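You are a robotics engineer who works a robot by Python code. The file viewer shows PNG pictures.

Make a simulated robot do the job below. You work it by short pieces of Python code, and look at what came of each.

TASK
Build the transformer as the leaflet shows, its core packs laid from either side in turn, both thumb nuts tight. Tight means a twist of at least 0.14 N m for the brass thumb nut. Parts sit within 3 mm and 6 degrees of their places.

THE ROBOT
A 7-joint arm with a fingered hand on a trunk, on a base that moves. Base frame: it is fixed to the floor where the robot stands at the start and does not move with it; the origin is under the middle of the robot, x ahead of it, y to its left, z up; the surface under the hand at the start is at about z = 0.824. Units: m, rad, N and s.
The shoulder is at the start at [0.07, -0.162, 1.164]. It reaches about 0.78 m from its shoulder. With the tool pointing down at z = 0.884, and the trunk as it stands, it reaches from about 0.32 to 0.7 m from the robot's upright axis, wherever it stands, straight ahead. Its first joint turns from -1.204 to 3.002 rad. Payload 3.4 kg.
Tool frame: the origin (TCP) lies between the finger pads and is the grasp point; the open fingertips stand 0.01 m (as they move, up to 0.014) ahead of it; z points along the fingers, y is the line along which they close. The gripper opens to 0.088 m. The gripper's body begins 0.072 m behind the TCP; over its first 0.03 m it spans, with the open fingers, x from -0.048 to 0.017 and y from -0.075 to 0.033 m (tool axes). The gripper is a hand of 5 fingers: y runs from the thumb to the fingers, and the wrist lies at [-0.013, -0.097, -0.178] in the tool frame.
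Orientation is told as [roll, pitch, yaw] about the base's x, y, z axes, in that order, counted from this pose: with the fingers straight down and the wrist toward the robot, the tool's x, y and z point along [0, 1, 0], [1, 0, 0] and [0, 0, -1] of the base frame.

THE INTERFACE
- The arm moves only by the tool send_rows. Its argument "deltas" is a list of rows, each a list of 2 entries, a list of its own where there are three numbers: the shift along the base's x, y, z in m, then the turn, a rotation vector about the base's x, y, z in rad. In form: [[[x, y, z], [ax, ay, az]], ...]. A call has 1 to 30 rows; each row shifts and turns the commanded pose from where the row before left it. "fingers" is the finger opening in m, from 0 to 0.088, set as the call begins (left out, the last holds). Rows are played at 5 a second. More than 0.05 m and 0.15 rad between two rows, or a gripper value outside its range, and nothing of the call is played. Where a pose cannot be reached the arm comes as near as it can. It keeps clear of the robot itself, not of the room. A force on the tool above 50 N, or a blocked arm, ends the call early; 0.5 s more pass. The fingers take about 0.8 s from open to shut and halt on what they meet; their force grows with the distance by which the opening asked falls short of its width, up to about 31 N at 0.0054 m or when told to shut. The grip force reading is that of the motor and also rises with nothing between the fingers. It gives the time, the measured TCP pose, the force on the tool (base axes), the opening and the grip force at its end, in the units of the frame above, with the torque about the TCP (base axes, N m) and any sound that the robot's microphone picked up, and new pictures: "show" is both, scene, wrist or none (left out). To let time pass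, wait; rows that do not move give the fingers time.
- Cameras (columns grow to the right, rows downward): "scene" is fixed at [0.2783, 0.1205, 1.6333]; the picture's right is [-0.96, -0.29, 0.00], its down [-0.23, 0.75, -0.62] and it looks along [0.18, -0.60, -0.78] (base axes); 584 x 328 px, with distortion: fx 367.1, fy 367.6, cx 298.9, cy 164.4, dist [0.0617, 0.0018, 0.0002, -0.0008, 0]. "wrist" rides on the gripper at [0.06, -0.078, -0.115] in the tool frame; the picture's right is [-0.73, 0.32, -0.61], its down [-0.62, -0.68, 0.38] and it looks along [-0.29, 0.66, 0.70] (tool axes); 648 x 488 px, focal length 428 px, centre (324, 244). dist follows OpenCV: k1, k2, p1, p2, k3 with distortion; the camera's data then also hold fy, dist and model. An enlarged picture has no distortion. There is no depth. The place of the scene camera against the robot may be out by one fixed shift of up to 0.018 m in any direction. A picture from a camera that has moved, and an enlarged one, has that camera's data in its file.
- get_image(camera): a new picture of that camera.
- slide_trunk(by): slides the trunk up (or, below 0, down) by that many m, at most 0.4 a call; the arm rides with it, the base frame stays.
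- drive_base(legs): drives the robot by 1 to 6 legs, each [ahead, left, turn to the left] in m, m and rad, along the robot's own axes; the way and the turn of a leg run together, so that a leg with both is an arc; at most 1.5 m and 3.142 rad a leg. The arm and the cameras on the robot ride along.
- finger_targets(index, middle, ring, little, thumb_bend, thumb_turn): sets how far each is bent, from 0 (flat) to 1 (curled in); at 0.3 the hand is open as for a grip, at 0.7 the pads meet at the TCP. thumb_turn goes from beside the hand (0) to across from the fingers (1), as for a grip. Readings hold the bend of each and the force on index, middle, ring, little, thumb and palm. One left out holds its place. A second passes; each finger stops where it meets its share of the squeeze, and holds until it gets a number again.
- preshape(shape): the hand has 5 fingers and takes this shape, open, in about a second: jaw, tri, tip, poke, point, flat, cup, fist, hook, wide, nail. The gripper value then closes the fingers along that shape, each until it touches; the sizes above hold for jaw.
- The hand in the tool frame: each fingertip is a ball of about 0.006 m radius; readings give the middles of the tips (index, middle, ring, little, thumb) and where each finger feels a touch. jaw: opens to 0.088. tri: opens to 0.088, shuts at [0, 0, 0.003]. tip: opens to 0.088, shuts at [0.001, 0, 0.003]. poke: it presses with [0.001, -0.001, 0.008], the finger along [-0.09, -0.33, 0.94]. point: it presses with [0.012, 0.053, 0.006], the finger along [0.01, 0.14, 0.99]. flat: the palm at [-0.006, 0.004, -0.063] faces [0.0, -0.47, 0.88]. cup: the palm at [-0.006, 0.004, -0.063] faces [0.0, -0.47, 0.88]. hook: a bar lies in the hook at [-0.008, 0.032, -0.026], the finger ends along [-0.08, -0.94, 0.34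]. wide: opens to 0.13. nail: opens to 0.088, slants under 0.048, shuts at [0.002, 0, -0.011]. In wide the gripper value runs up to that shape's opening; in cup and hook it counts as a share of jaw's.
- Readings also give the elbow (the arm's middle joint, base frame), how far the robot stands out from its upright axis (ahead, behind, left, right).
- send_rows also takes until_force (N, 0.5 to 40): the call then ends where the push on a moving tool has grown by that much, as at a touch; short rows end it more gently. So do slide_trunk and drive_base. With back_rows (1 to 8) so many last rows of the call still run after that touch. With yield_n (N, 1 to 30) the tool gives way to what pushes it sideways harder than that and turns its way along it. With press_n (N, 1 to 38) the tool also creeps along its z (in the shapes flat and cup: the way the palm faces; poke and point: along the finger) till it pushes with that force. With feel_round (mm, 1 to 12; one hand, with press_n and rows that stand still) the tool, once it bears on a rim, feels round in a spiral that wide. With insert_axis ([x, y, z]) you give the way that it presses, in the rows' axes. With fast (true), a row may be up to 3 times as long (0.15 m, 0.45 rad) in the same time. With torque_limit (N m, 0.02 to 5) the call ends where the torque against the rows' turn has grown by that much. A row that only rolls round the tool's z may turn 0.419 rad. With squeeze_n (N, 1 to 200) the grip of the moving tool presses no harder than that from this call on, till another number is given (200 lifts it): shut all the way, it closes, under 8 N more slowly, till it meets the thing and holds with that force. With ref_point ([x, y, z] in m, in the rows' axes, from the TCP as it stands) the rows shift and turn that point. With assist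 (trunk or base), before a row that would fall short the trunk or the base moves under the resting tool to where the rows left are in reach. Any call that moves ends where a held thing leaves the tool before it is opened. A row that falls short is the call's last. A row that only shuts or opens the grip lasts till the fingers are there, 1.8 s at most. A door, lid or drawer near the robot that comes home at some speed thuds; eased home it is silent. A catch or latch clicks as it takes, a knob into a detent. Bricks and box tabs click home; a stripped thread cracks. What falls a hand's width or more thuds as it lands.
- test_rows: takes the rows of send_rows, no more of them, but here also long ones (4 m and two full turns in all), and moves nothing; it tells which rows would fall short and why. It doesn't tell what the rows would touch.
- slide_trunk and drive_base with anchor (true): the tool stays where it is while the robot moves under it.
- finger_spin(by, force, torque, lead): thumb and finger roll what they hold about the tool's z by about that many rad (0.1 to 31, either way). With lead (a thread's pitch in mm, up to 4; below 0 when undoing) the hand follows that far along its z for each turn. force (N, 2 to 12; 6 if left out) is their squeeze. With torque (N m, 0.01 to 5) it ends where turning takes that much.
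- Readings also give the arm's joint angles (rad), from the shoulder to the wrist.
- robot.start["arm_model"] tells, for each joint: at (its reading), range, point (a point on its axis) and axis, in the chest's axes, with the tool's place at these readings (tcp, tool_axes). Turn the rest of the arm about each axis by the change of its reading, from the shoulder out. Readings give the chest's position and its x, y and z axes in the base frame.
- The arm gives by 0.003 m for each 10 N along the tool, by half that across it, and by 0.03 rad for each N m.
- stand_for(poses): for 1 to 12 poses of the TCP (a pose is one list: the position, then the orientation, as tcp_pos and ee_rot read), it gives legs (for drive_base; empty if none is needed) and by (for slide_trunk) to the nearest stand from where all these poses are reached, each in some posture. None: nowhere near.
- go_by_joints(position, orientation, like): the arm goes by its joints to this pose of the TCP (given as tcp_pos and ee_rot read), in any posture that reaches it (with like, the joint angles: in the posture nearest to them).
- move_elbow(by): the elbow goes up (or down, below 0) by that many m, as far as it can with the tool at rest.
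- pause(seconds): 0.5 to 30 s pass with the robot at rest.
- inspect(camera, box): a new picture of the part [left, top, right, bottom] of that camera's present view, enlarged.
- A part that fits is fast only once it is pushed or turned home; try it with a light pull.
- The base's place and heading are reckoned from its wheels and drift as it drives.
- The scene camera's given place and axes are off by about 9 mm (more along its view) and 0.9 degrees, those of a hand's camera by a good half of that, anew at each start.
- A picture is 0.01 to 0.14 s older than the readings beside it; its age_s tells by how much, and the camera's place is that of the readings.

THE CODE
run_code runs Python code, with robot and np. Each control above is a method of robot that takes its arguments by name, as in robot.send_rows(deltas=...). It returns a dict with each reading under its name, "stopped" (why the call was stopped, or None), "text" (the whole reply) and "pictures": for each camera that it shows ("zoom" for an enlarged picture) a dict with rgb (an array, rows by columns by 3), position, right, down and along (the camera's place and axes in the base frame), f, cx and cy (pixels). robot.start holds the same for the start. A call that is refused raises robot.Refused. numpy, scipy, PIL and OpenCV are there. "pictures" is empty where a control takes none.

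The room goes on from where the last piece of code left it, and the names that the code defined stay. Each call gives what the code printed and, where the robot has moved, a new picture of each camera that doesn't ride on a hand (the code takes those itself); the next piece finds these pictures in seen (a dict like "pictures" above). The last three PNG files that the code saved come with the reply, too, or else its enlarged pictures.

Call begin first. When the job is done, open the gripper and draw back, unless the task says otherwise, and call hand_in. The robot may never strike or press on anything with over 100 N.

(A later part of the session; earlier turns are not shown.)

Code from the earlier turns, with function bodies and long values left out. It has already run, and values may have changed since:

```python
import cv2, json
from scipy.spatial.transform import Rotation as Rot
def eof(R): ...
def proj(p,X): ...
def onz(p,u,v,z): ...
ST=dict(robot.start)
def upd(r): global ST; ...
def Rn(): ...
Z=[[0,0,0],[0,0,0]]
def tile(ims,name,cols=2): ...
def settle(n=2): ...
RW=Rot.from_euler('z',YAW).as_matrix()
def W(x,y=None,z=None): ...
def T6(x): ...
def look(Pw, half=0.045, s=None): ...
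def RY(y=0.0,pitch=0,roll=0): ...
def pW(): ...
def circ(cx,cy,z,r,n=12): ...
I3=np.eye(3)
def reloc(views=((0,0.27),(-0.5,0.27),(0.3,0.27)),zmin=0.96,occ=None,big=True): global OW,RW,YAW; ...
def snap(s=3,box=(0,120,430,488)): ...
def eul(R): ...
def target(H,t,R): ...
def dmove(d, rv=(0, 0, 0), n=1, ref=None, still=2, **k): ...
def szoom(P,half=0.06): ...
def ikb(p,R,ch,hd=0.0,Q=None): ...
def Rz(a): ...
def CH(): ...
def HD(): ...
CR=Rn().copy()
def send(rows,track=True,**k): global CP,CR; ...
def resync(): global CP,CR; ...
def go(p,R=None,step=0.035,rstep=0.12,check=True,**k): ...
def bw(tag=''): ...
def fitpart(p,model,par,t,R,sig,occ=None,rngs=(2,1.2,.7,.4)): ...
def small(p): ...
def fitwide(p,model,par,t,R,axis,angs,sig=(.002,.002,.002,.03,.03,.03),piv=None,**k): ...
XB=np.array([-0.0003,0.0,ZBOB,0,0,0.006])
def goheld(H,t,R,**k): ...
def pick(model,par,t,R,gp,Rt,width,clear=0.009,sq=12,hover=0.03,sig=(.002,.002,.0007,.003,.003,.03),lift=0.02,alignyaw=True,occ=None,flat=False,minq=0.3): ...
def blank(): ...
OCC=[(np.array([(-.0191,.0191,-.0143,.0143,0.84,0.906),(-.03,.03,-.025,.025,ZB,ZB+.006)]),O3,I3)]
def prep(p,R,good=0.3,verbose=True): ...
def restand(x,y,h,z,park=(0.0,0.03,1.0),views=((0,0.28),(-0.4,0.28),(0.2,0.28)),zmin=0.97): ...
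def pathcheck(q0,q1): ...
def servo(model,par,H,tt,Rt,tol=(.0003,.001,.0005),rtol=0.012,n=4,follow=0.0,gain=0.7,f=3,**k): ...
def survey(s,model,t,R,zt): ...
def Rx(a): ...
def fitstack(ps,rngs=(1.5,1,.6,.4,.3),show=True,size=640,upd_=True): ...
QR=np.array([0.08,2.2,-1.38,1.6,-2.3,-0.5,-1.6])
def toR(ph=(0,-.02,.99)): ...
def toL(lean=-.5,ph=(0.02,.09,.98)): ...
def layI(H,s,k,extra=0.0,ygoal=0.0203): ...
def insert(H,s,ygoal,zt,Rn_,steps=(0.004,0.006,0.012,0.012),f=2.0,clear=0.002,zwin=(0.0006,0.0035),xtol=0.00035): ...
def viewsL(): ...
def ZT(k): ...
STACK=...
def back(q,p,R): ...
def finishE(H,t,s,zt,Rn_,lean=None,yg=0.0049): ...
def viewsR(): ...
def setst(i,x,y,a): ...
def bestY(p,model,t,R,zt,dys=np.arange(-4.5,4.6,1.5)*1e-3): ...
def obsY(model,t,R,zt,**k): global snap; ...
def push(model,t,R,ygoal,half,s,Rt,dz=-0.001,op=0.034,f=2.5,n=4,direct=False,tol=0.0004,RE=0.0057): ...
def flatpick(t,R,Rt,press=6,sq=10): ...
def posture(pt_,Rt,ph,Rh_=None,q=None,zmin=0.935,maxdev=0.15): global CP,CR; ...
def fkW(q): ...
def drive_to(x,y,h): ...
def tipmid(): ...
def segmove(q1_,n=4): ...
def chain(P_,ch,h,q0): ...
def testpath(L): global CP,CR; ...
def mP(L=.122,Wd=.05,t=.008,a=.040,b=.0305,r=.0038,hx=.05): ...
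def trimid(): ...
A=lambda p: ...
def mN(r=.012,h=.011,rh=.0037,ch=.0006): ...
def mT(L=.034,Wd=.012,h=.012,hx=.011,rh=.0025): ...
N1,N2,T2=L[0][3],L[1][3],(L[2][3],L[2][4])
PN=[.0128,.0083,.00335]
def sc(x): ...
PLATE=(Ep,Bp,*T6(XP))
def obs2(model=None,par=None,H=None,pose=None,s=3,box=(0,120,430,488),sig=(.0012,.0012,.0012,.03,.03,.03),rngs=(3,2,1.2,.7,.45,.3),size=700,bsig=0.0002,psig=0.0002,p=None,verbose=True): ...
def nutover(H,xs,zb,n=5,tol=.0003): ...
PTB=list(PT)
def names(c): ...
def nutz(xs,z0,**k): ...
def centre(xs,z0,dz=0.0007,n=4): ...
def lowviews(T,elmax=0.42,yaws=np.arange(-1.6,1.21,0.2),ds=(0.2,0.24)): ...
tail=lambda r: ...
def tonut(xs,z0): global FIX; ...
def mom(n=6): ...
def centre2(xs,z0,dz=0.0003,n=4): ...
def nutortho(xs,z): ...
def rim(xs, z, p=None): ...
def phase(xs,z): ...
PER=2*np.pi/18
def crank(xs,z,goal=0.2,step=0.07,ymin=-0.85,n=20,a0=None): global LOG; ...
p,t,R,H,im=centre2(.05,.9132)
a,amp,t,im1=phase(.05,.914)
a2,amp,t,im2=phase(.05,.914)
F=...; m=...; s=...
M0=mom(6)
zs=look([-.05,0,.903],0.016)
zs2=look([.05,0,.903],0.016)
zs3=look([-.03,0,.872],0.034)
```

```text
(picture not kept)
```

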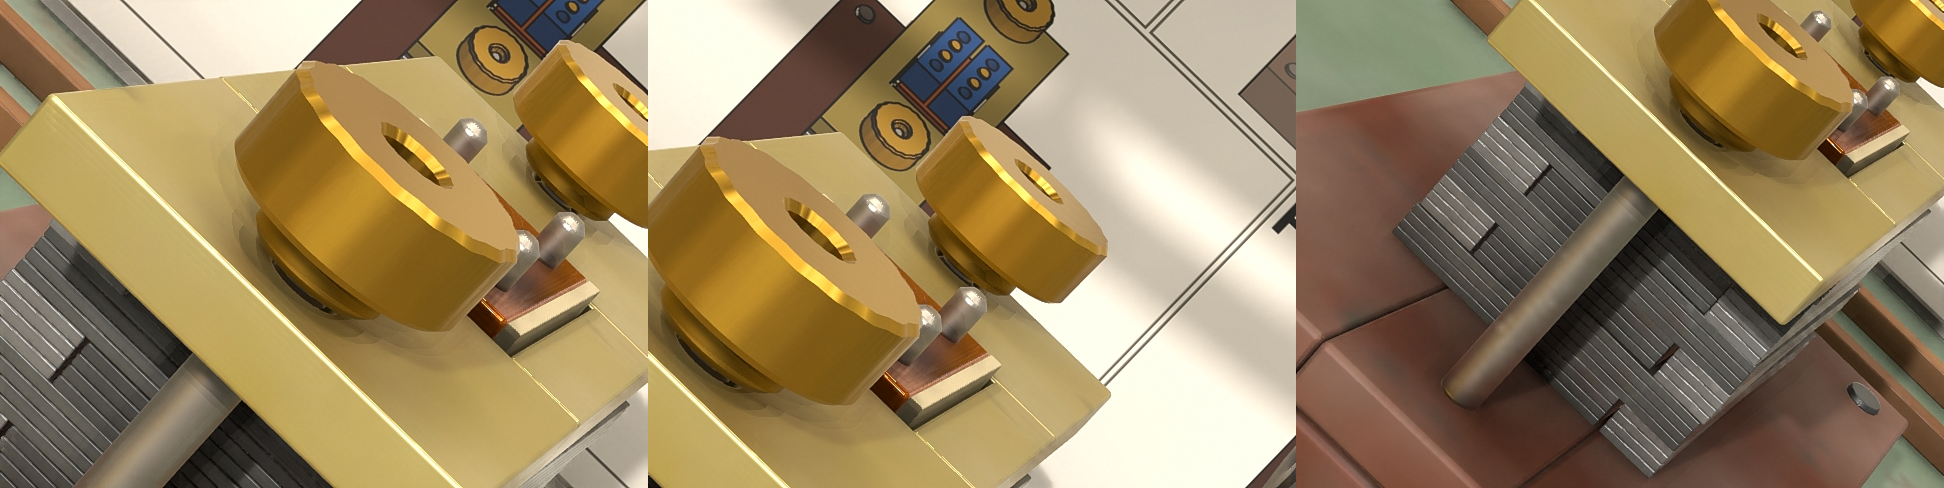

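```python
blank()
go([-.12,-.06,.96],RY(0.3,-.3,0),step=0.02); go([-.02,-.02,.96],RY(0.4),step=0.03); print(ST['joint angles'])
FIX=[(*mN(*PN),np.array([-.05,0,.9128]),I3)]
go([.05,0,.94],RY(0.4),step=0.025); print(ST['joint angles']); print(testpath([((.05,0,.912),RY(0.4)),((.05,0,.912),RY(-0.5))]))
go([.05,0,.922],RY(0.4),step=0.008)
p,t,R,H,im=centre2(.05,.9130)
a,amp,t,im1=phase(.05,.914); print(a,amp)
send([Z]*3,fingers=0.028); send([Z]*8,fingers=0.0,squeeze_n=24); bw('shut')
m,F,s=mom(6); print('start',m,F,ST['grasp_force']); a2,amp,t,im2=phase(.05,.914); print(a2,amp)
print(crank(.05,.914,goal=0.205,n=9,a0=a2,step=0.06,ymin=-0.45))
m,F,s=mom(10); print('held',np.round(m,3),phase(.05,.914)[:2])
```

```text
[-0.007, 2.168, -1.262, 1.529, -2.44, -0.59, -1.878]
[-0.34, 2.072, -0.927, 1.3, -2.463, -0.597, -1.716]
every row is in reach
cam [-0.2  0.9 -0.6] bob [-0.51 -0.57] plate [ -0.3  -0.3 898.4   0.1   4. ] [(88, 94), (95, 103), (163, 169), (90, 100)] part [ 50.35  -0.2  912.82] [-0.003   0.0012 -0.    ]
   off [  1.9   0.6 -10.2]
cam [0.1 0.1 0.3] bob [-0.46 -0.59] plate [ -0.3  -0.3 898.4  -0.2   3.8] [(84, 86), (98, 100), (148, 165), (93, 98)] part [ 50.32  -0.22 912.97] [-0.0027  0.0014 -0.    ]
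   off [-0.4  0.2 -1.7]
cam [ 0.6  0.2 -0.7] bob [-0.47 -0.57] plate [ -0.3  -0.3 898.5   0.4   4.2] [(84, 86), (96, 100), (159, 165), (91, 100)] part [ 50.25  -0.16 913.05] [-0.002  0.001 -0.   ]
   off [ 0.1  0.  -0.1]
-0.16642299006783662 8.180306664580433
shut W [ 50.5   0.3 912.3] [-0.002 -0.001  0.394] F [ 1.  -0.7  0.2] w 0.0167 g 24.0  touch: [[0.0012, 0.012, 0.003], -, -, -, [0.0003, -0.0123, 0.0022]]
start [-0.01166667 -0.00333333 -0.08166667] [ 0.18333333 -1.13333333  0.23333333] 24.6
-0.16234456817960338 8.028311262562905
yaw 0.34 nut 0.004 amp 8.1 Mz -0.085 Mxy [-0.   -0.02] F [-0.6 -0.7 -0.2] g 23.5 tips [0.0001, 0.0142] [-0.0004, -0.0153]  []
yaw 0.279 nut 0.003 amp 8.3 Mz -0.017 Mxy [ 0.01 -0.06] F [1.4 1.3 0.4] g 23.5 tips [0.0, 0.0139] [0.0002, -0.0154]  []
yaw 0.224 nut 0.0 amp 8.4 Mz 0.09 Mxy [ 0.02 -0.05] F [1.4 1.2 0.1] g 24.5 tips [0.0018, 0.0141] [0.0, -0.0145]  []
yaw 0.164 nut 0.001 amp 8.5 Mz 0.138 Mxy [ 0.01 -0.05] F [ 2.2 -0.2 -0.2] g 23.7 tips [0.0018, 0.0141] [0.0004, -0.0148]  []
yaw 0.105 nut -0.017 amp 7.9 Mz 0.19 Mxy [ 0.   -0.04] F [1.8 1.2 0.2] g 23.5 tips [0.0018, 0.0141] [0.0004, -0.0148]  []
yaw 0.069 nut -0.035 amp 8.1 Mz 0.198 Mxy [ 0.   -0.02] F [ 0.4 -0.8  0.1] g 23.8 tips [0.0004, 0.0136] [-0.0001, -0.0162]  []
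yaw 0.033 nut -0.063 amp 8.2 Mz 0.212 Mxy [ 0.01 -0.02] F [-0.4  0.1 -0.1] g 24.4 tips [0.0004, 0.0136] [-0.0001, -0.0162]  []
True
held [ 0.005 -0.026  0.214] (np.float64(0.12479113200721553), np.float64(8.16399822833884))
at 1774 s; pictures: scene, z.png
```

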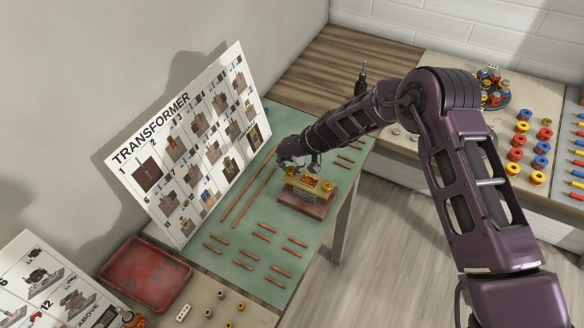

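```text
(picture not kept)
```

```python
blank()
send([Z]*5,fingers=0.034); bw('open'); print(phase(.05,.914)[:3])
dmove([0,0,0.03],n=3); FIX=[(*mN(*PN),np.array([s_*.05,0,.9128]),I3) for s_ in (-1,1)]
go([0,.04,1.01],RY(0)); print(ST['joint angles'])
drive_to(0.03,-0.21,0.45); print(ST['joint angles'])
go([.12,-.17,1.01],RY(0.05)); r=upd(robot.slide_trunk(by=1.10-CH()[2])); resync(); print(CH(),pW(),ST['joint angles'])
send([Z]*3,fingers=0.022)
go([.225,-.225,.885],RY(0.05)); print(ST['joint angles'])
p=snap(3,(0,120,430,488)); t,R,q,im0=fitpart(p,mT,PTB,T2[0],T2[1],(.005,.005,.0005,.003,.003,.03),rngs=(14,10,7,4,3,2,1.2,.7,.4)); print(np.round(t*1000,1),eul(R),q); T2n=(t,R)
tile([small(p),im0],'a.png')
```

```text
open W [ 50.4  -1.4 913.3] [-0.003 -0.003  0.02 ] F [ 0.1 -0.  -0.2] w 0.0341 g 0.0 
(np.float64(0.12334901794800225), np.float64(8.350163179156862), array([ 0.05002376, -0.00016745,  0.91331402]))
[-0.049, 2.4, -1.061, 1.857, -2.217, -0.159, -1.625]
None [0.0224, -0.2015, 0.445] [ 0.151 -0.183  1.01 ]
[-0.051, 2.403, -1.061, 1.859, -2.217, -0.159, -1.625]
[ 0.0264 -0.2055  1.0982] [ 0.12036109 -0.17077969  0.937     ] [0.143, 2.407, -1.093, 2.028, -2.1, 0.042, -1.782]
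[-0.422, 2.182, -0.876, 1.424, -2.25, -0.274, -1.473]
[ 260.5 -212.5  837.7] [ 0.0003 -0.0003  1.6418] [(114, 132)]
at 1787 s; pictures: scene, z.png, a.png
```

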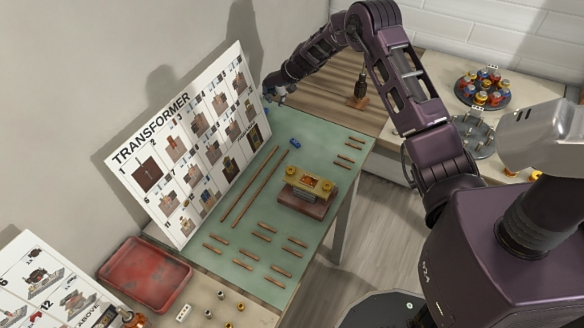

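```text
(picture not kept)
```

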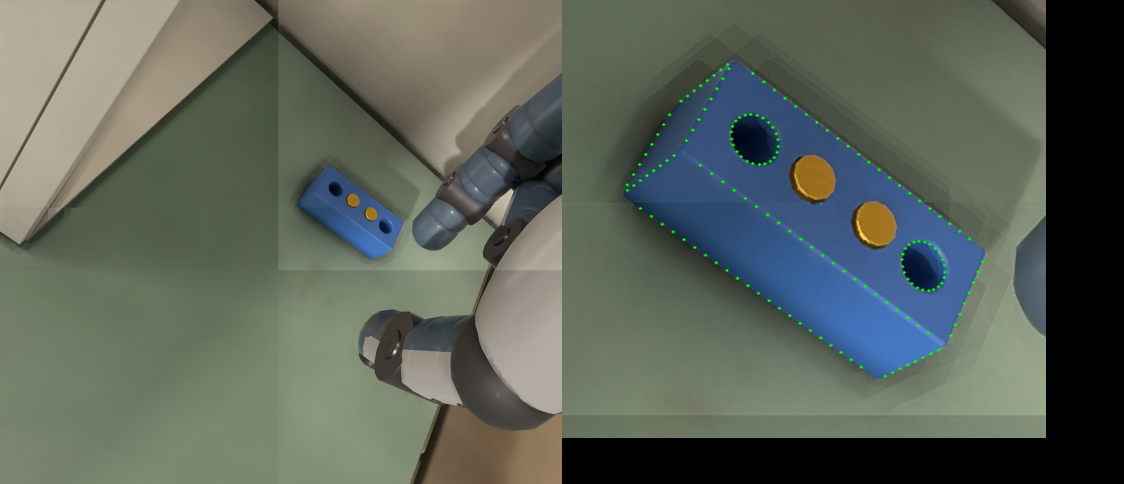

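```python
blank()
sm=small(p); k_=p['rgb'].shape[0]/sm.shape[0]; print(sm.shape,p['rgb'].shape,k_)
for u,v in [(300,53),(370,112),(430,163),(295,42),(420,148)]: print((u,v),np.round(onz(p,u*k_,v*k_,.8245)*1000,1))
# the hand from the side, in the scene picture
sz=szoom(W(.25,-.22,.9),0.09)
pf=snap(2,(324,0,648,300))
tile([A(sz),small(pf)],'a.png'); print(ST['fingertips'],ST['bend'])
```

```text
(484, 562, 3) (1105, 1284, 3) 2.2830578512396693
(300, 53) [ 307.3 -162.4  824.5]
(370, 112) [ 309.3 -198.3  824.5]
(430, 163) [ 310.9 -232.   824.5]
(295, 42) [ 309.9 -158.2  824.5]
(420, 148) [ 313.5 -224.7  824.5]
[[0.0007, 0.0163, 0.0038], [-0.0069, -0.0022, -0.0384], [-0.0212, -0.006, -0.0464], [-0.0296, -0.0067, -0.0507], [0.0, -0.0174, 0.0024]] [0.6, 0.93, 0.95, 0.96, 0.6, 1.0]
at 1787 s; pictures: z.png, a.png
```

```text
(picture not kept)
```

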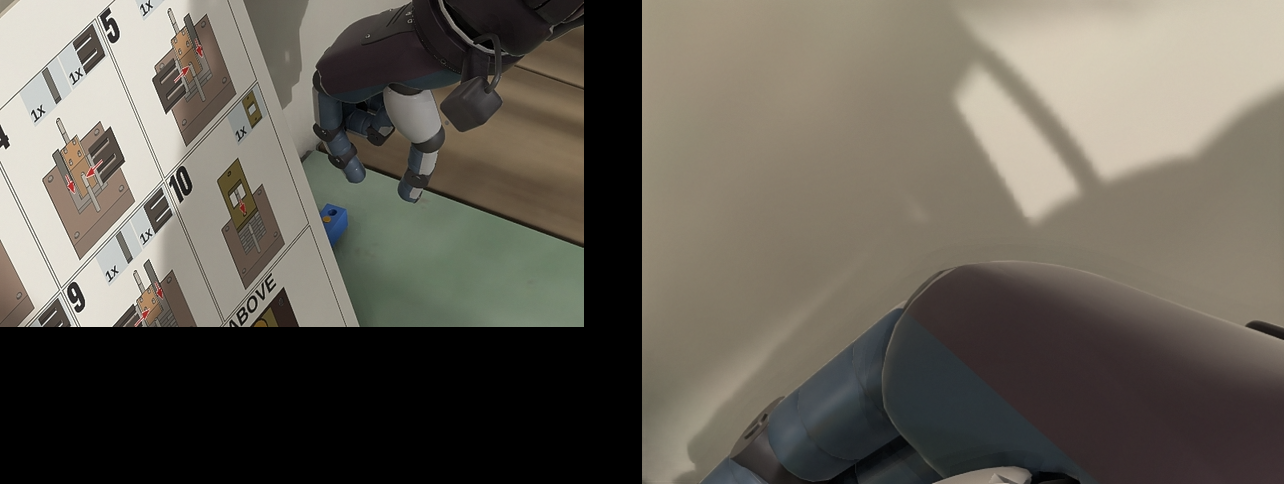

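```python
blank()
Rt=RY(eul(T2n[1])[2]-np.pi/2)
r=go([.252,-.2125,.868],Rt,step=0.01,until_force=3); print(r['stopped'])
r=go([.2605,-.2125,.862],Rt,step=0.004,until_force=3); print(r['stopped']); settle(1); bw(); print(ST['joint angles'])
assert not r['stopped']
p,t,R,H,im=pick(mT,PTB,T2n[0],Rz(eul(T2n[1])[2]),[0,0,-.0042],Rt,0.0124,clear=0.005,sq=7,sig=(.002,.002,.0007,.003,.003,.03),hover=0.022,minq=0.25)
tile([small(p),im],'a.png')
```

```text
None
None
 W [ 259.7 -215.1  865.2] [-0.001  0.003  0.076] F [0.3 0.  0.2] w 0.02 g 0.0 
[-0.681, 2.159, -0.717, 1.23, -2.271, -0.363, -1.368]
seen [ 259.9 -213.2  838.2] [0.0005 0.0003 1.6477] [(70, 132)]
off [ 0.8  1.2 -3.7] [(77, 132)]
off [-0.5  0.3  0.4] [(71, 132)]
shut W [ 260.  -213.6  837.3] [ 0.002 -0.003  0.073] F [0.1 0.  0.1] w 0.0072 g 7.1  touch: [[0.0009, 0.0061, 0.0041], -, -, -, [0.0002, -0.0068, 0.0031]]
lifted W [ 259.9 -212.3  858.2] [ 0.002 -0.003  0.073] F [-0.  -0.4  0.5] w 0.0072 g 6.5  touch: [[0.0008, 0.0067, 0.0042], -, -, -, [0.0004, -0.0068, 0.0029]]
[0.0009, 0.0083, 0.0041] [0.0007, -0.0107, 0.0034]
in hand [ 1.2 -1.2 -2.2] at [ 258.6 -211.6  859.9] [0.0069 0.0054 1.6606] [(51, 132)]
at 1798 s; pictures: scene, z.png, a.png
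```

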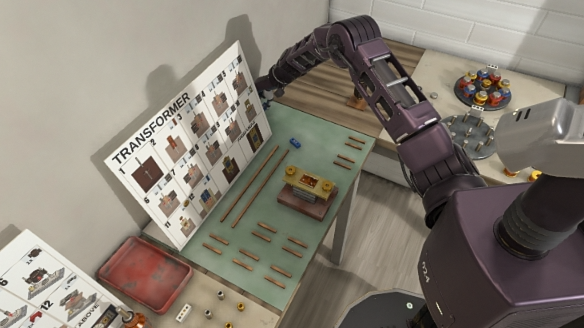

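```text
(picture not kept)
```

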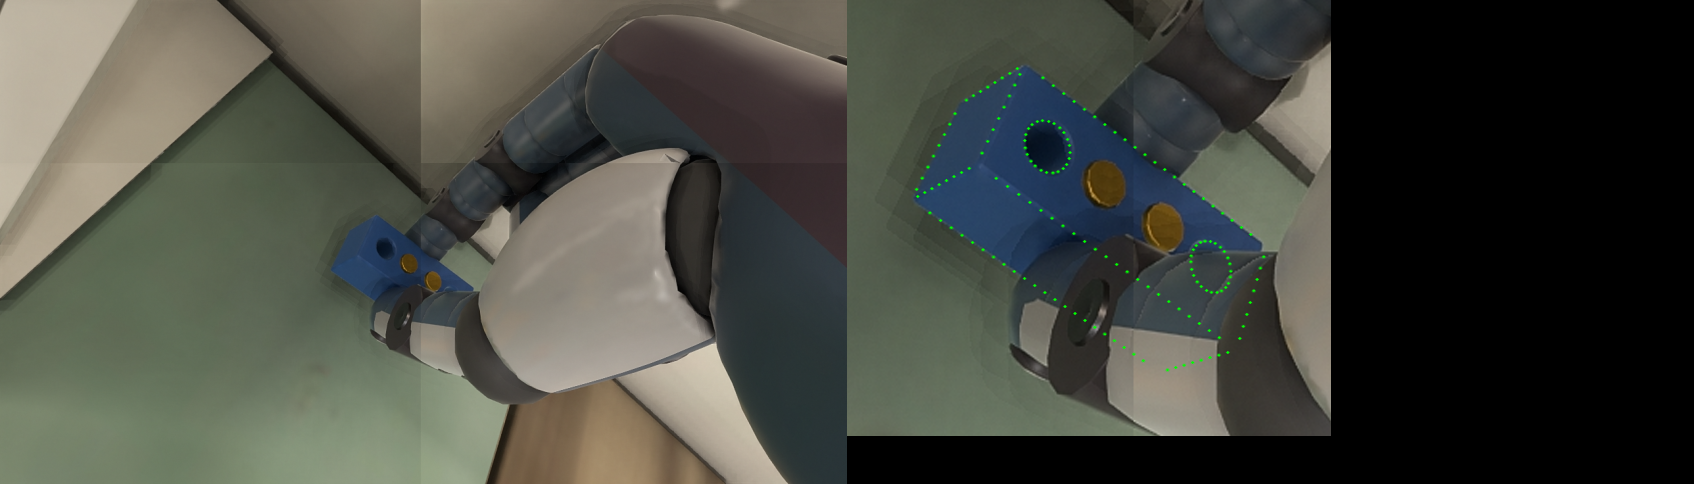

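```python
blank()
go([.21,-.21,.89],None,step=0.015); go([.11,-.17,.94],RY(0.05),step=0.02)
r=upd(robot.slide_trunk(by=1.17-CH()[2])); resync(); print(pW())
drive_to(-0.015,0.05,0.35); bw(); print(ST['joint angles'])
go([0,-.03,1.0],RY(0),step=0.025)
OCC2=OCC+[(s[1],s[2],s[3]) for s in STACK+FIX]+[(PLATE[1],PLATE[2],PLATE[3])]
ims=reloc(views=((0,0.28),(-0.4,0.28),(0.2,0.28)),zmin=0.97,occ=OCC2); resync(); print(ST['joint angles'],CH()); bw()
# where the pins are
go([-.015,-.035,.955],RY(0)); pa=snap(3,(0,120,430,488)); za=look([0,0,.904],0.022)
go([.02,-.03,.955],RY(-.7)); pb=snap(3,(0,120,430,488)); zb=look([0,0,.904],0.022)
ca,xba,ima=obs2(p=pa,bsig=0.0005); cb,xbb,imb=obs2(p=pb,bsig=0.0005); print(np.round(xba*1000,2),np.round(xbb*1000,2))
def pinoverlay(z,c,xb):
    pp=dict(z)
    for k in('position','right','down','along'): pp[k]=c[k]
    im=A(z).copy(); t_,R_=T6(xb)
    for sx in(-1,1):
        for sy in(-1,1):
            for zz,rr in((.061,.002),(.0645,.002),(.066,.001)):
                for a,b in circ(sx*.011,sy*.0075,zz,rr,20):
                    u,v=proj(pp,t_+R_@a)[0]; cv2.circle(im,(int(round(u)),int(round(v))),1,(0,255,0),-1)
    return im
tile([pinoverlay(za,ca,xba),pinoverlay(zb,cb,xbb)],'a.png')
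```

```text
[ 0.10976421 -0.16893414  1.0104    ]
None [-0.0137, 0.0511, 0.349] [0.002 0.021 1.01 ]
 W [   1.8   21.1 1009.7] [-0.001  0.    -0.04 ] F [ 0.1 -0.4 -0.4] w 0.0072 g 7.4  touch: [[0.0009, 0.0062, 0.0041], -, -, -, [0.0004, -0.0071, 0.003]]
[0.178, 2.428, -1.117, 2.061, -2.157, 0.045, -1.74]
[-0.76 -0.15  0.75] [(161, 224), (110, 135), (156, 237)]
[-0.01 -0.01 -0.06] [(156, 222), (112, 133), (149, 237)]
[[ 0.4  0.4 -0.4  0.6  0.2  0.5]
 [-0.5 -0.4  0.6 -0.8  0.  -0.7]
 [ 0.1  0.  -0.8 -0.5  0.5  0.2]] [ 0.42272251 -0.37495796  0.        ] -0.17803144461546352
[0.154, 2.382, -1.354, 1.897, -2.243, -0.346, -1.95] [-0.0097  0.0467  1.1687]
 W [-24.5 -28.6 989.9] [-0.001  0.007  0.195] F [-0.4  0.  -0.2] w 0.0073 g 6.8  touch: [[0.0003, 0.0069, 0.0044], -, -, -, [0.0004, -0.0064, 0.0025]]
cam [ 0.1  0.  -0.8] bob [-0.7  -0.49] plate [ -0.3  -0.2 898.4  -0.7   3.5] [(158, 187), (119, 131), (268, 321)] 
cam [-0.5  0.2 -0.7] bob [-0.42 -0.43] plate [ -0.4  -0.3 898.3  -0.6   1.4] [(37, 41), (100, 112), (157, 195)] 
[ -0.7   -0.49 839.92  -0.46   0.04  -0.67] [ -0.42  -0.43 840.1   -1.02   0.06  -0.45]
at 1814 s; pictures: scene, z.png, a.png
```

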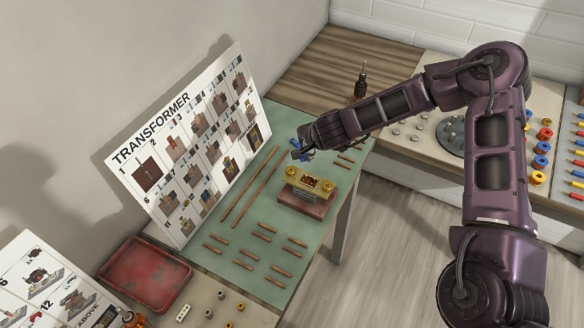

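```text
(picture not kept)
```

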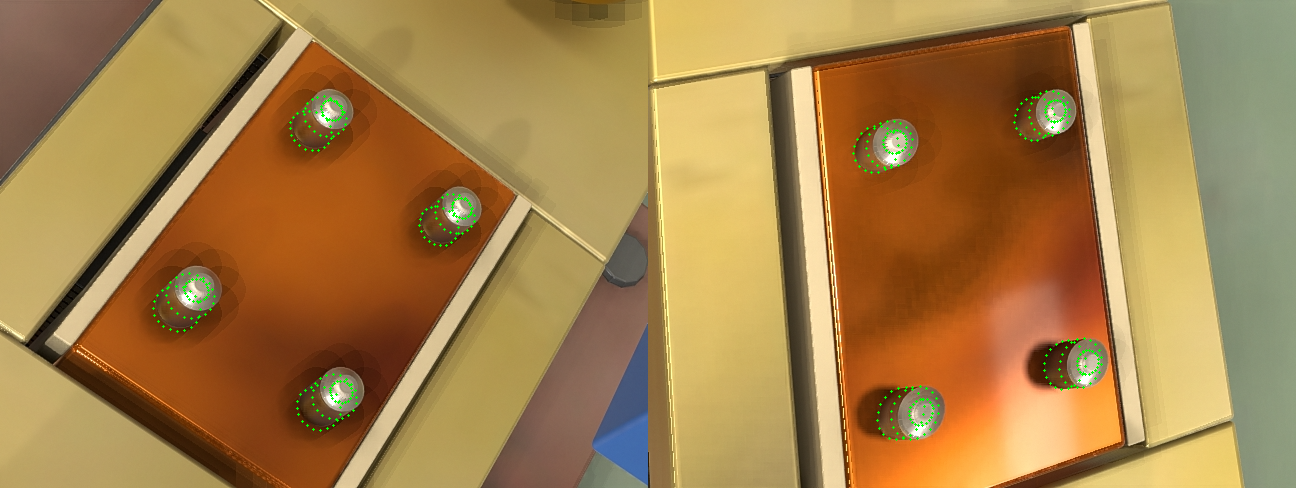

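```python
blank()
XB[[0,1,5]]=[-.00055,-.0005,-.0005]
HB=.0127
def blockover(H,y,zb,n=6,tol=.0003,rtol=0.015,sig=(.001,.001,.001,.03,.03,.03)):
    for i in range(n+1):
        p,t,R,H,xb,im=obs2(mT,PTB,H,sig=sig); b=t+R@[0,0,-HB]; g=np.array([XB[0],XB[1]+y,zb]); e=g-b; rv=Rot.from_matrix(Rz(XB[5])@R.T).as_rotvec()
        print('     bottom err',np.round(-e*1000,2),'in hand',np.round(H[0]*1000,1))
        if (np.abs(e[:2]).max()<tol and abs(e[2])<0.001 and np.abs(rv).max()<rtol*1.6 and abs(rv[2])<rtol) or i==n: break
        e=np.where(np.abs(e)<0.003,e*.65,e-np.sign(e)*0.003*.35); rv=np.where(np.abs(rv)>rtol*.7,rv*.7,0)
        dmove(e,rv,n=int(max(1,np.ceil(np.linalg.norm(e)/0.004))),ref=b-p['tW'],until_force=2)
        if ST['stopped']: bw('contact')
        settle(1)
    return p,t,R,H,im
tp,Rt=target(H,[0,-.008,.914],I3); print(prep(tp,RW@Rt))
goheld(H,[0,-.008,.95],I3,step=0.02,rstep=0.1); print(ST['joint angles']); print(prep(tp,RW@Rt))
goheld(H,[0,-.008,.929],I3,step=0.008)
p,t,R,H,im=blockover(H,-.0075,.9095); bw()
tile([small(p),im],'a.png')
```

```text
prep: now -0.15 best 0.36 k 13 [-0.34  2.11 -0.58  1.88 -1.77  1.05 -0.57]
   joints [-0.01, 2.264, -1.002, 1.969, -2.279, 0.475, -1.031] elbow [0.2166, -0.3107, 1.3478]
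0.35955631599116433
[-0.265, 2.222, -0.627, 1.913, -1.66, 1.033, -0.644]
prep: now 0.39 best 0.39 k 0 [-0.37  2.13 -0.58  1.88 -1.75  1.02 -0.57]
0.3915467010606686
cam [-0.8  0.5  0.5] bob [-0.58 -0.47] plate [ -0.5  -0.4 898.4   0.8   4.3] [(53, 58), (76, 82), (157, 186), (56, 61)] part [ -0.53  -8.   930.91] [ 0.0206  0.0007 -0.0115]
     bottom err [0.02 0.26 8.71] in hand [ 1.1 -0.8 -2.7]
cam [-0.1 -0.5  1.1] bob [-0.6  -0.43] plate [ -0.5  -0.4 898.4   0.3   3.7] [(49, 58), (72, 76), (148, 184), (58, 61)] part [ -0.75  -7.48 922.76] [ 0.02    0.0035 -0.0026]
     bottom err [-0.25  0.78  0.57] in hand [ 1.2 -0.9 -2.8]
cam [-0.1  0.3  0.8] bob [-0.59 -0.4 ] plate [ -0.5  -0.3 898.4  -0.1   3.7] [(44, 54), (73, 74), (148, 180), (48, 59)] part [  0.09  -7.94 922.13] [-0.015  -0.0072 -0.0484]
     bottom err [ 0.72 -0.14 -0.07] in hand [ 2.  -0.8 -3. ]
cam [ 0.1 -0.1  0.9] bob [-0.59 -0.41] plate [ -0.5  -0.3 898.4   0.3   3.7] [(41, 53), (74, 78), (148, 180), (56, 58)] part [ -0.95  -7.81 922.52] [ 0.0036 -0.0081 -0.024 ]
     bottom err [-0.29  0.23  0.32] in hand [ 1.7 -1.1 -2.9]
cam [-0.5  0.   0.1] bob [-0.61 -0.4 ] plate [ -0.5  -0.3 898.4  -0.2   4.5] [(31, 39), (74, 78), (139, 179), (57, 58)] part [ -0.74  -7.75 921.87] [ 0.0038 -0.009  -0.0075]
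     bottom err [-0.08  0.29 -0.33] in hand [ 1.7 -1.1 -2.8]
 W [ -2.2  -8.8 918.8] [ 0.009 -0.029 -1.529] F [-0.1  0.  -0.3] w 0.0074 g 6.6  touch: [[0.0011, 0.0062, 0.0045], -, -, -, [0.0002, -0.0073, 0.002]]
at 1825 s; pictures: scene, z.png, a.png
```

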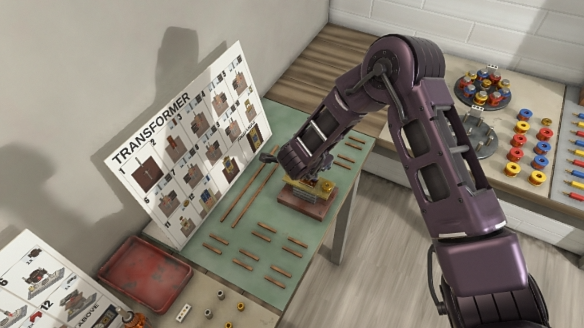

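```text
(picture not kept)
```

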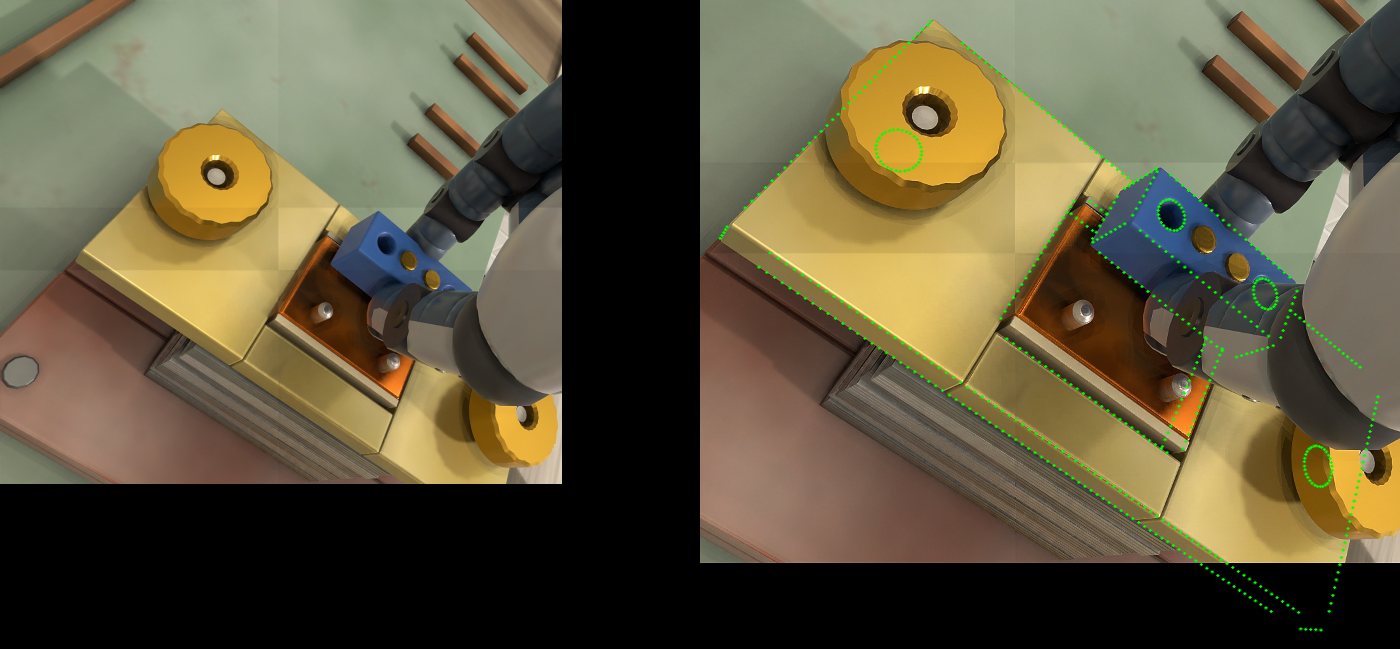

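```python
blank()
SB_=(.0006,.0006,.0006,.03,.03,.03)
def touchmid():
    import re
    l=[x for x in ST['text'].split('\n') if x.startswith('touch')][0]; v=np.array([[float(a) for a in m.split(',')] for m in re.findall(r'\[([-0-9., e]+)\]',l)]); return v.mean(0)
def raycorr(p,t,H,ytool):
    d=t-p['position']; d/=np.linalg.norm(d); dy=(p['RWt'].T@d)[1]; return t+d*(ytool-H[0][1])/dy
ys=[]
for i in range(5): settle(1); ys.append(touchmid()[1])
yt=np.mean(ys); print('touch mid',yt)
b=raycorr(p,t,H,yt)+R@[0,0,-HB]; print(np.round(b*1000,2))
for i in range(8):
    e=(np.array([XB[0],XB[1]-.0075])-b[:2])*0.6
    r=dmove([e[0],e[1],-0.0014],n=2,until_force=1.5); settle(2); bw()
    p,t,R,H,xb,im=obs2(mT,PTB,H,sig=SB_); b=raycorr(p,t,H,yt)+R@[0,0,-HB]; print('     bottom',np.round(b*1000,2),'in hand',np.round(H[0]*1000,1))
    if ST['mean force'][2]>0.8 or b[2]<0.9013 or abs(eul(R)[1])>0.08: break
tile([small(p),im],'a.png')
```

```text
touch mid -0.0006199999999999999
[ -0.96  -8.19 908.49]
 W [ -0.8  -8.1 916.7] [ 0.009 -0.029 -1.529] F [-0.   0.3  0.8] w 0.0066 g 7.1  touch: [[0.0012, 0.0058, 0.0045], -, -, -, [-0.0002, -0.0074, 0.0036]]
cam [-1.2 -0.6  1.4] bob [-0.58 -0.41] plate [ -0.4  -0.4 898.3   0.5   4.2] [(34, 41), (71, 75), (139, 179), (58, 65)] part [ -0.47  -7.22 920.71] [-0.0056  0.0257  0.0447]
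     bottom [ -1.41  -8.21 906.75] in hand [ 1.5 -1.5 -2.6]
 W [ -1.2  -8.9 916.1] [ 0.009 -0.029 -1.529] F [0.3 0.6 1.5] w 0.0066 g 6.9  touch: [[0.0016, 0.0058, 0.0033], -, -, -, [0.0009, -0.0071, 0.0032]]
cam [-0.5  0.   0.8] bob [-0.58 -0.46] plate [ -0.5  -0.4 898.4  -0.1   4.7] [(40, 57), (70, 75), (141, 180), (63, 66)] part [  0.18  -7.01 919.88] [-0.0032  0.0746  0.0534]
     bottom [ -1.24  -7.82 906.22] in hand [ 1.7 -1.3 -2.7]
at 1829 s; pictures: scene, z.png, a.png
```

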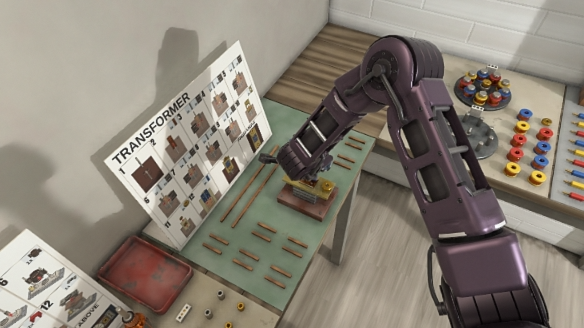

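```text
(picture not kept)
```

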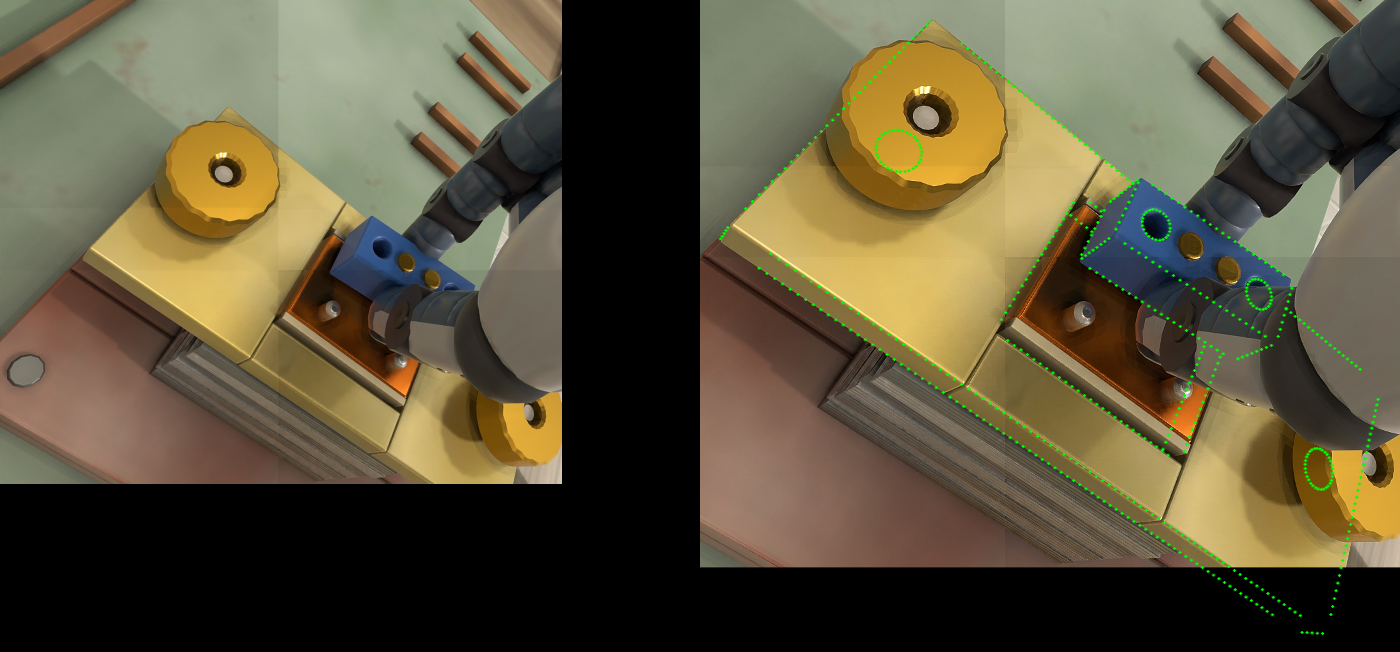

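```python
blank()
dmove([0.0002,0.0007,0.0003],still=3); bw()
p,t,R,H,xb,im=obs2(mT,PTB,H,sig=(.0006,.0006,.0006,.03,.06,.06)); b=raycorr(p,t,H,yt)+R@[0,0,-HB]; print('     bottom',np.round(b*1000,2),'in hand',np.round(H[0]*1000,1))
for i in range(5):
    r=dmove([0,0,-0.001],n=2,until_force=1.5); settle(3); bw()
    p,t,R,H,xb,im=obs2(mT,PTB,H,sig=(.0006,.0006,.0006,.03,.06,.06)); b=raycorr(p,t,H,yt)+R@[0,0,-HB]; print('     bottom',np.round(b*1000,2),'in hand',np.round(H[0]*1000,1))
    if ST['mean force'][2]>1.8 or b[2]<0.9013 or abs(eul(R)[1])>0.12: break
tile([small(p),im],'a.png')
```

```text
W [  0.4  -7.1 915.9] [ 0.009 -0.029 -1.529] F [-0.2  0.3 -0.3] w 0.0075 g 7.1  touch: [[0.0008, 0.0061, 0.0023], -, -, -, [0.0007, -0.0072, 0.0016]]
cam [-0.9 -0.2  0.7] bob [-0.56 -0.44] plate [ -0.4  -0.4 898.4   0.2   5.2] [(44, 57), (72, 73), (148, 179), (56, 59)] part [  0.77  -6.58 919.23] [ 0.0015  0.0265 -0.0033]
     bottom [ -0.04  -7.26 905.57] in hand [ 1.5 -1.3 -2.7]
 W [  0.5  -7.1 915.4] [ 0.009 -0.029 -1.529] F [-0.5  0.  -0.2] w 0.0074 g 7.3  touch: [[0.0008, 0.0066, 0.0032], -, -, -, [0.0015, -0.0075, 0.0036]]
cam [-0.9 -0.1  0.6] bob [-0.55 -0.42] plate [ -0.4  -0.4 898.4   0.1   5.2] [(46, 58), (70, 73), (147, 178), (54, 59)] part [  0.78  -6.54 918.63] [ 0.004   0.0272 -0.0028]
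     bottom [ -0.03  -7.18 904.97] in hand [ 1.4 -1.3 -2.7]
 W [  0.6  -8.6 914.2] [ 0.009 -0.029 -1.529] F [-0.1 -0.3 -0.1] w 0.0069 g 6.9  touch: [[0.0014, 0.0063, 0.0034], -, -, -, [-0.0001, -0.0072, 0.0037]]
cam [-0.4 -0.2  0.7] bob [-0.56 -0.42] plate [ -0.4  -0.4 898.4   0.1   4.8] [(43, 58), (70, 71), (146, 177), (55, 58)] part [  0.59  -6.57 917.96] [-0.01    0.0146  0.0278]
     bottom [ -0.16  -7.54 904.09] in hand [ 1.1 -1.4 -2.7]
 W [ -0.3  -9.  912.6] [ 0.009 -0.029 -1.529] F [-0.1 -0.  -0.1] w 0.0069 g 7.0  touch: [[0.001, 0.0059, 0.0037], -, -, -, [0.0005, -0.0069, 0.0028]]
cam [-0.5  0.1  1. ] bob [-0.58 -0.42] plate [ -0.5  -0.4 898.4  -0.1   3.7] [(48, 57), (72, 73), (141, 179), (53, 58)] part [ -0.25  -6.91 916.15] [-0.0104  0.0094  0.0348]
     bottom [ -0.96  -7.92 902.24] in hand [ 1.  -1.4 -2.6]
 W [ -0.9  -8.6 913.4] [ 0.009 -0.029 -1.529] F [-0.  -0.4 -0.1] w 0.0069 g 6.8  touch: [[0.0014, 0.0061, 0.0047], -, -, -, [0.0006, -0.0071, 0.0033]]
cam [-0.1 -0.2  0.4] bob [-0.6  -0.44] plate [ -0.5  -0.4 898.4  -0.4   3.6] [(49, 57), (70, 71), (144, 179), (54, 58)] part [ -0.17  -6.86 915.59] [-0.0102  0.0076  0.0336]
     bottom [ -0.86  -7.89 901.66] in hand [ 1.  -1.4 -2.6]
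 W [ -0.8  -8.5 913.1] [ 0.009 -0.029 -1.529] F [-0.1 -0.2  0.6] w 0.0069 g 7.1  touch: [[0.0015, 0.0055, 0.0041], -, -, -, [-0.0002, -0.007, 0.0032]]
cam [-0.1 -0.2  0.4] bob [-0.58 -0.45] plate [ -0.5  -0.4 898.4  -0.3   3.2] [(51, 57), (70, 71), (144, 180), (53, 59)] part [ -0.12  -6.95 915.42] [-0.0112  0.0084  0.0423]
     bottom [ -0.73  -7.86 901.66] in hand [ 1.  -1.3 -2.7]
at 1836 s; pictures: scene, z.png, a.png
```

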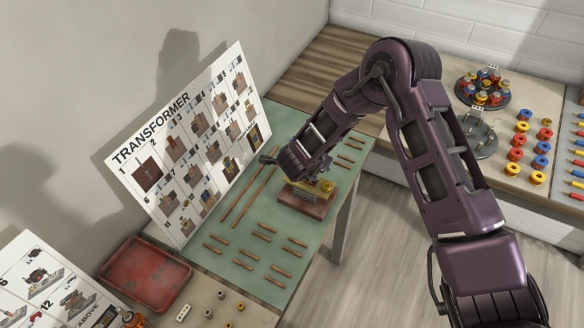

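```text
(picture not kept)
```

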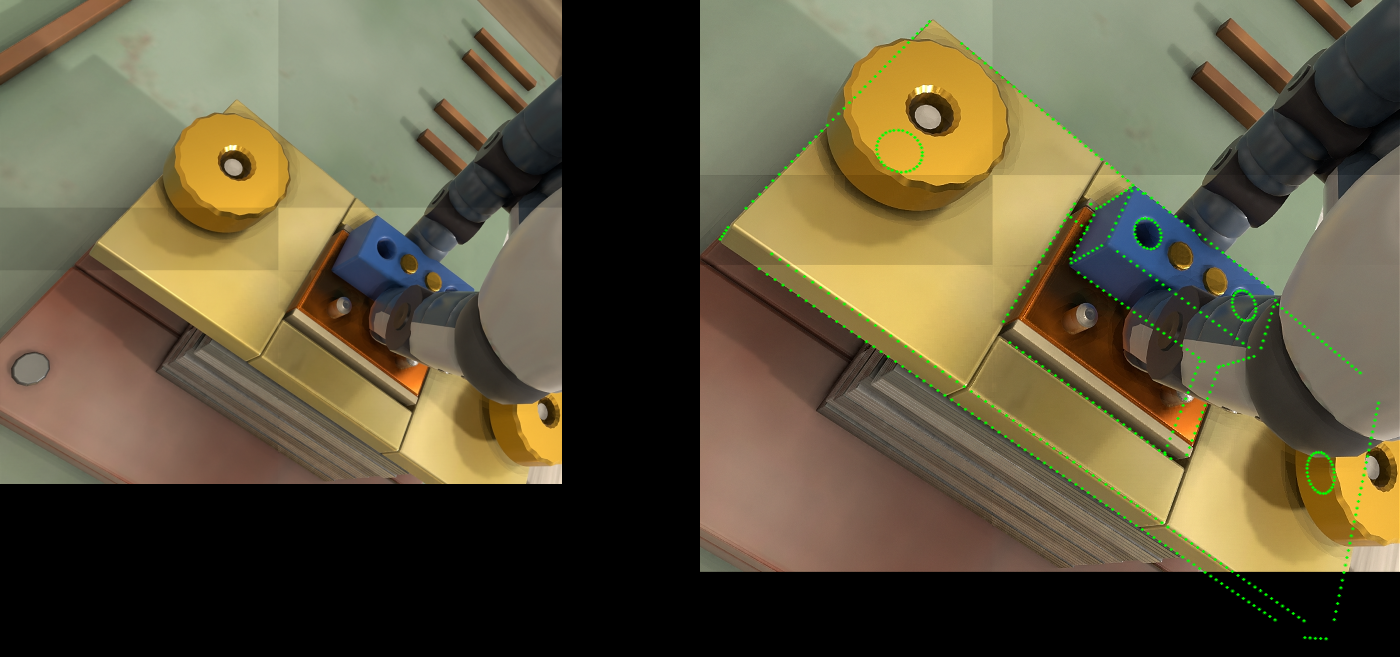

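```python
blank()
r=dmove([0,0,-0.001],n=2,until_force=2.5); settle(3); bw()
p,t,R,H,xb,im=obs2(mT,PTB,H,sig=(.0006,.0006,.0006,.03,.06,.06))
send([Z]*4,fingers=0.016); bw(); dmove([0,0,0.025],n=4)
ST_=(.001,.001,.001,.02,.02,.04)
p,t,R,_,xb,im=obs2(mT,PTB,pose=([-.0006,-.008,.9137],I3),sig=ST_)
go([0,-.03,.97],RY(-.8),step=0.02); go([-.015,-.04,.955],RY(0)); print(ST['joint angles'])
p2,t,R,_,xb,im2=obs2(mT,PTB,pose=([-.0006,-.008,.9137],I3),sig=ST_); B1=(t,R)
tile([im,im2],'a.png')
```

```text
W [ -0.8  -8.4 913. ] [ 0.009 -0.029 -1.529] F [ 0.1 -0.5  2.2] w 0.0069 g 7.5  touch: [[0.0016, 0.0058, 0.0042], -, -, -, [0.0004, -0.0064, 0.0028]]
cam [-0.2 -0.2  0.4] bob [-0.59 -0.44] plate [ -0.5  -0.4 898.4  -0.4   3.4] [(48, 57), (70, 71), (146, 179), (54, 58)] part [ -0.19  -6.98 915.5 ] [-0.0092  0.0104  0.0405]
 W [  0.4  -8.8 910.7] [ 0.009 -0.029 -1.529] F [ 0.1 -0.2  0.8] w 0.0143 g 0.0 
cam [-0.5  0.2  0.6] bob [-0.5  -0.48] plate [ -0.2  -0.4 898.4   0.8   3.2] [(34, 55), (55, 76), (157, 198), (70, 85)] part [ -0.12  -7.49 915.06] [-0.0027  0.0005  0.0473]
[0.384, 2.25, -1.388, 1.895, -2.717, -0.035, -1.435]
cam [ 0.   0.4 -0.5] bob [-0.63 -0.5 ] plate [ -0.3  -0.2 898.3   0.    3.5] [(173, 188), (82, 88), (211, 252), (114, 132)] part [ -0.94  -7.79 914.72] [0.0104 0.0151 0.0475]
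at 1845 s; pictures: scene, z.png, a.png
```

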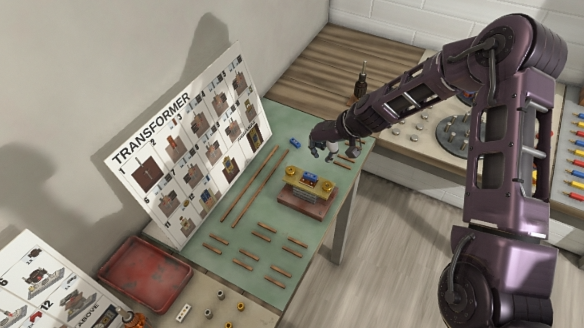

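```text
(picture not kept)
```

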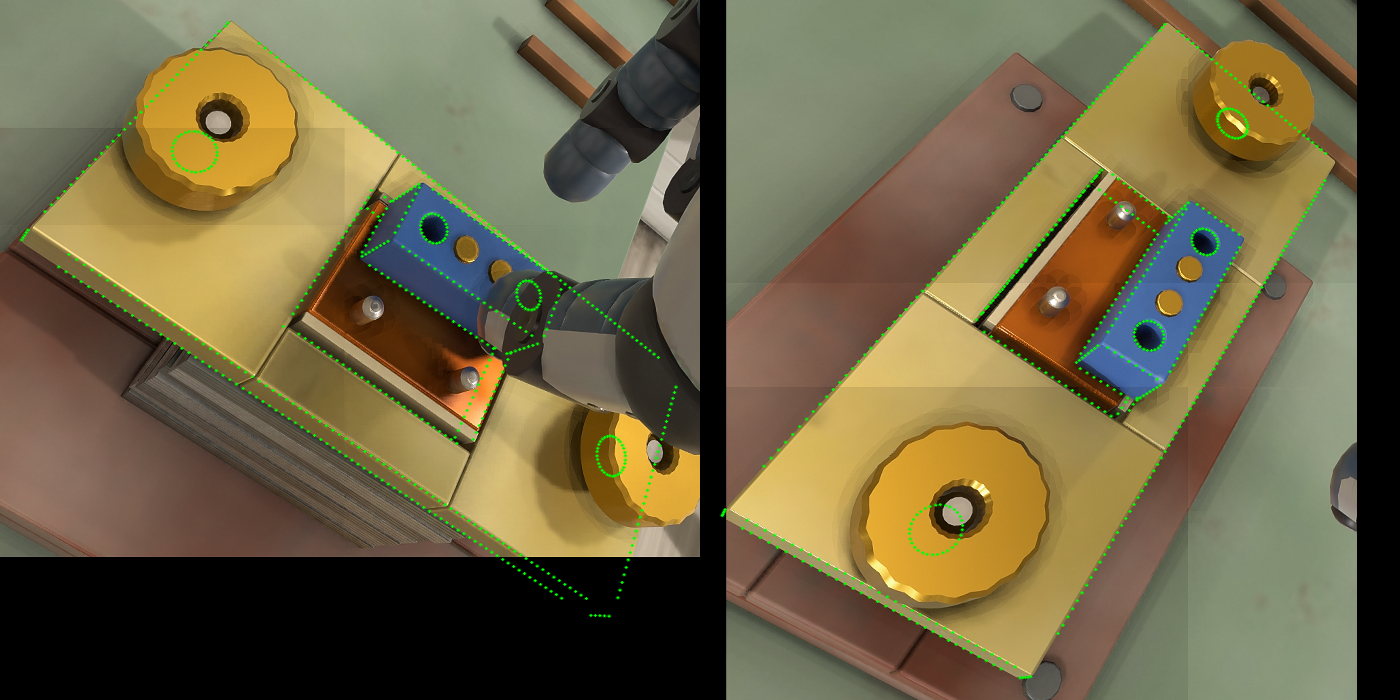

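```python
blank()
FIX.append((*mT(*PTB),np.array([-.0006,-.0078,.9143]),Rz(.047)))
for z in (1.17,1.13,1.09):
    print(z,[np.round(ikb(W(p_),R_,np.array([*CH()[:2],z]),HD(),Q=np.array([QR],float))[1],2) for p_,R_ in [((.119,-.145,.835),RY(-.33)),((.119,-.145,.9),RY(-.33)),((0,.007,.915),RY(0))]])
go([0,-.06,.98],RY(0)); r=upd(robot.slide_trunk(by=1.12-CH()[2],anchor=True)); resync(); print(r['stopped'],CH(),ST['joint angles'])
send([Z]*3,fingers=0.042)
print(testpath([((.10,-.16,.89),RY(-.33)),((.119,-.145,.835),RY(-.33))]))
go([.10,-.16,.89],RY(-.33)); print(ST['joint angles'])
p=snap(3,(0,120,430,488)); t,R,q,im0=fitwide(p,mT,PTB,np.array([.119,-.145,.8377]),Rz(-.33),[0,0,1],[-.1,0,.1],sig=(.005,.005,.0005,.003,.003,.1),rngs=(14,10,7,4,3,2,1.2,.7,.4)); print(np.round(t*1000,1),eul(R),q); T1n=(t,R)
tile([small(p),im0],'a.png')
```

```text
1.17 [np.float64(-0.2), np.float64(0.31), np.float64(0.48)]
1.13 [np.float64(0.19), np.float64(0.43), np.float64(0.36)]
1.09 [np.float64(0.36), np.float64(0.44), np.float64(0.2)]
None [-0.0101  0.0457  1.1226] [0.154, 2.414, -1.299, 1.778, -2.578, -0.304, -1.41]
every row is in reach
[-0.525, 2.009, -0.97, 1.038, -2.45, -0.41, -1.056]
[ 116.3 -146.6  837.8] [-0.0003 -0.0002 -0.3511] [(128, 132)]
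at 1851 s; pictures: scene, z.png, a.png
```

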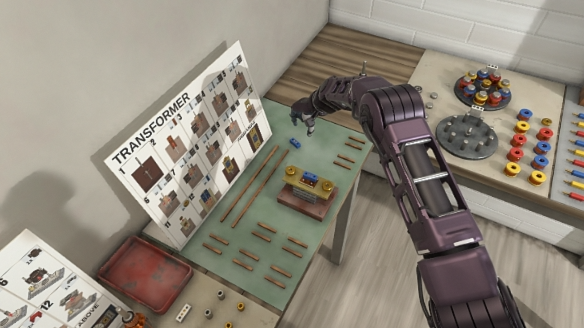

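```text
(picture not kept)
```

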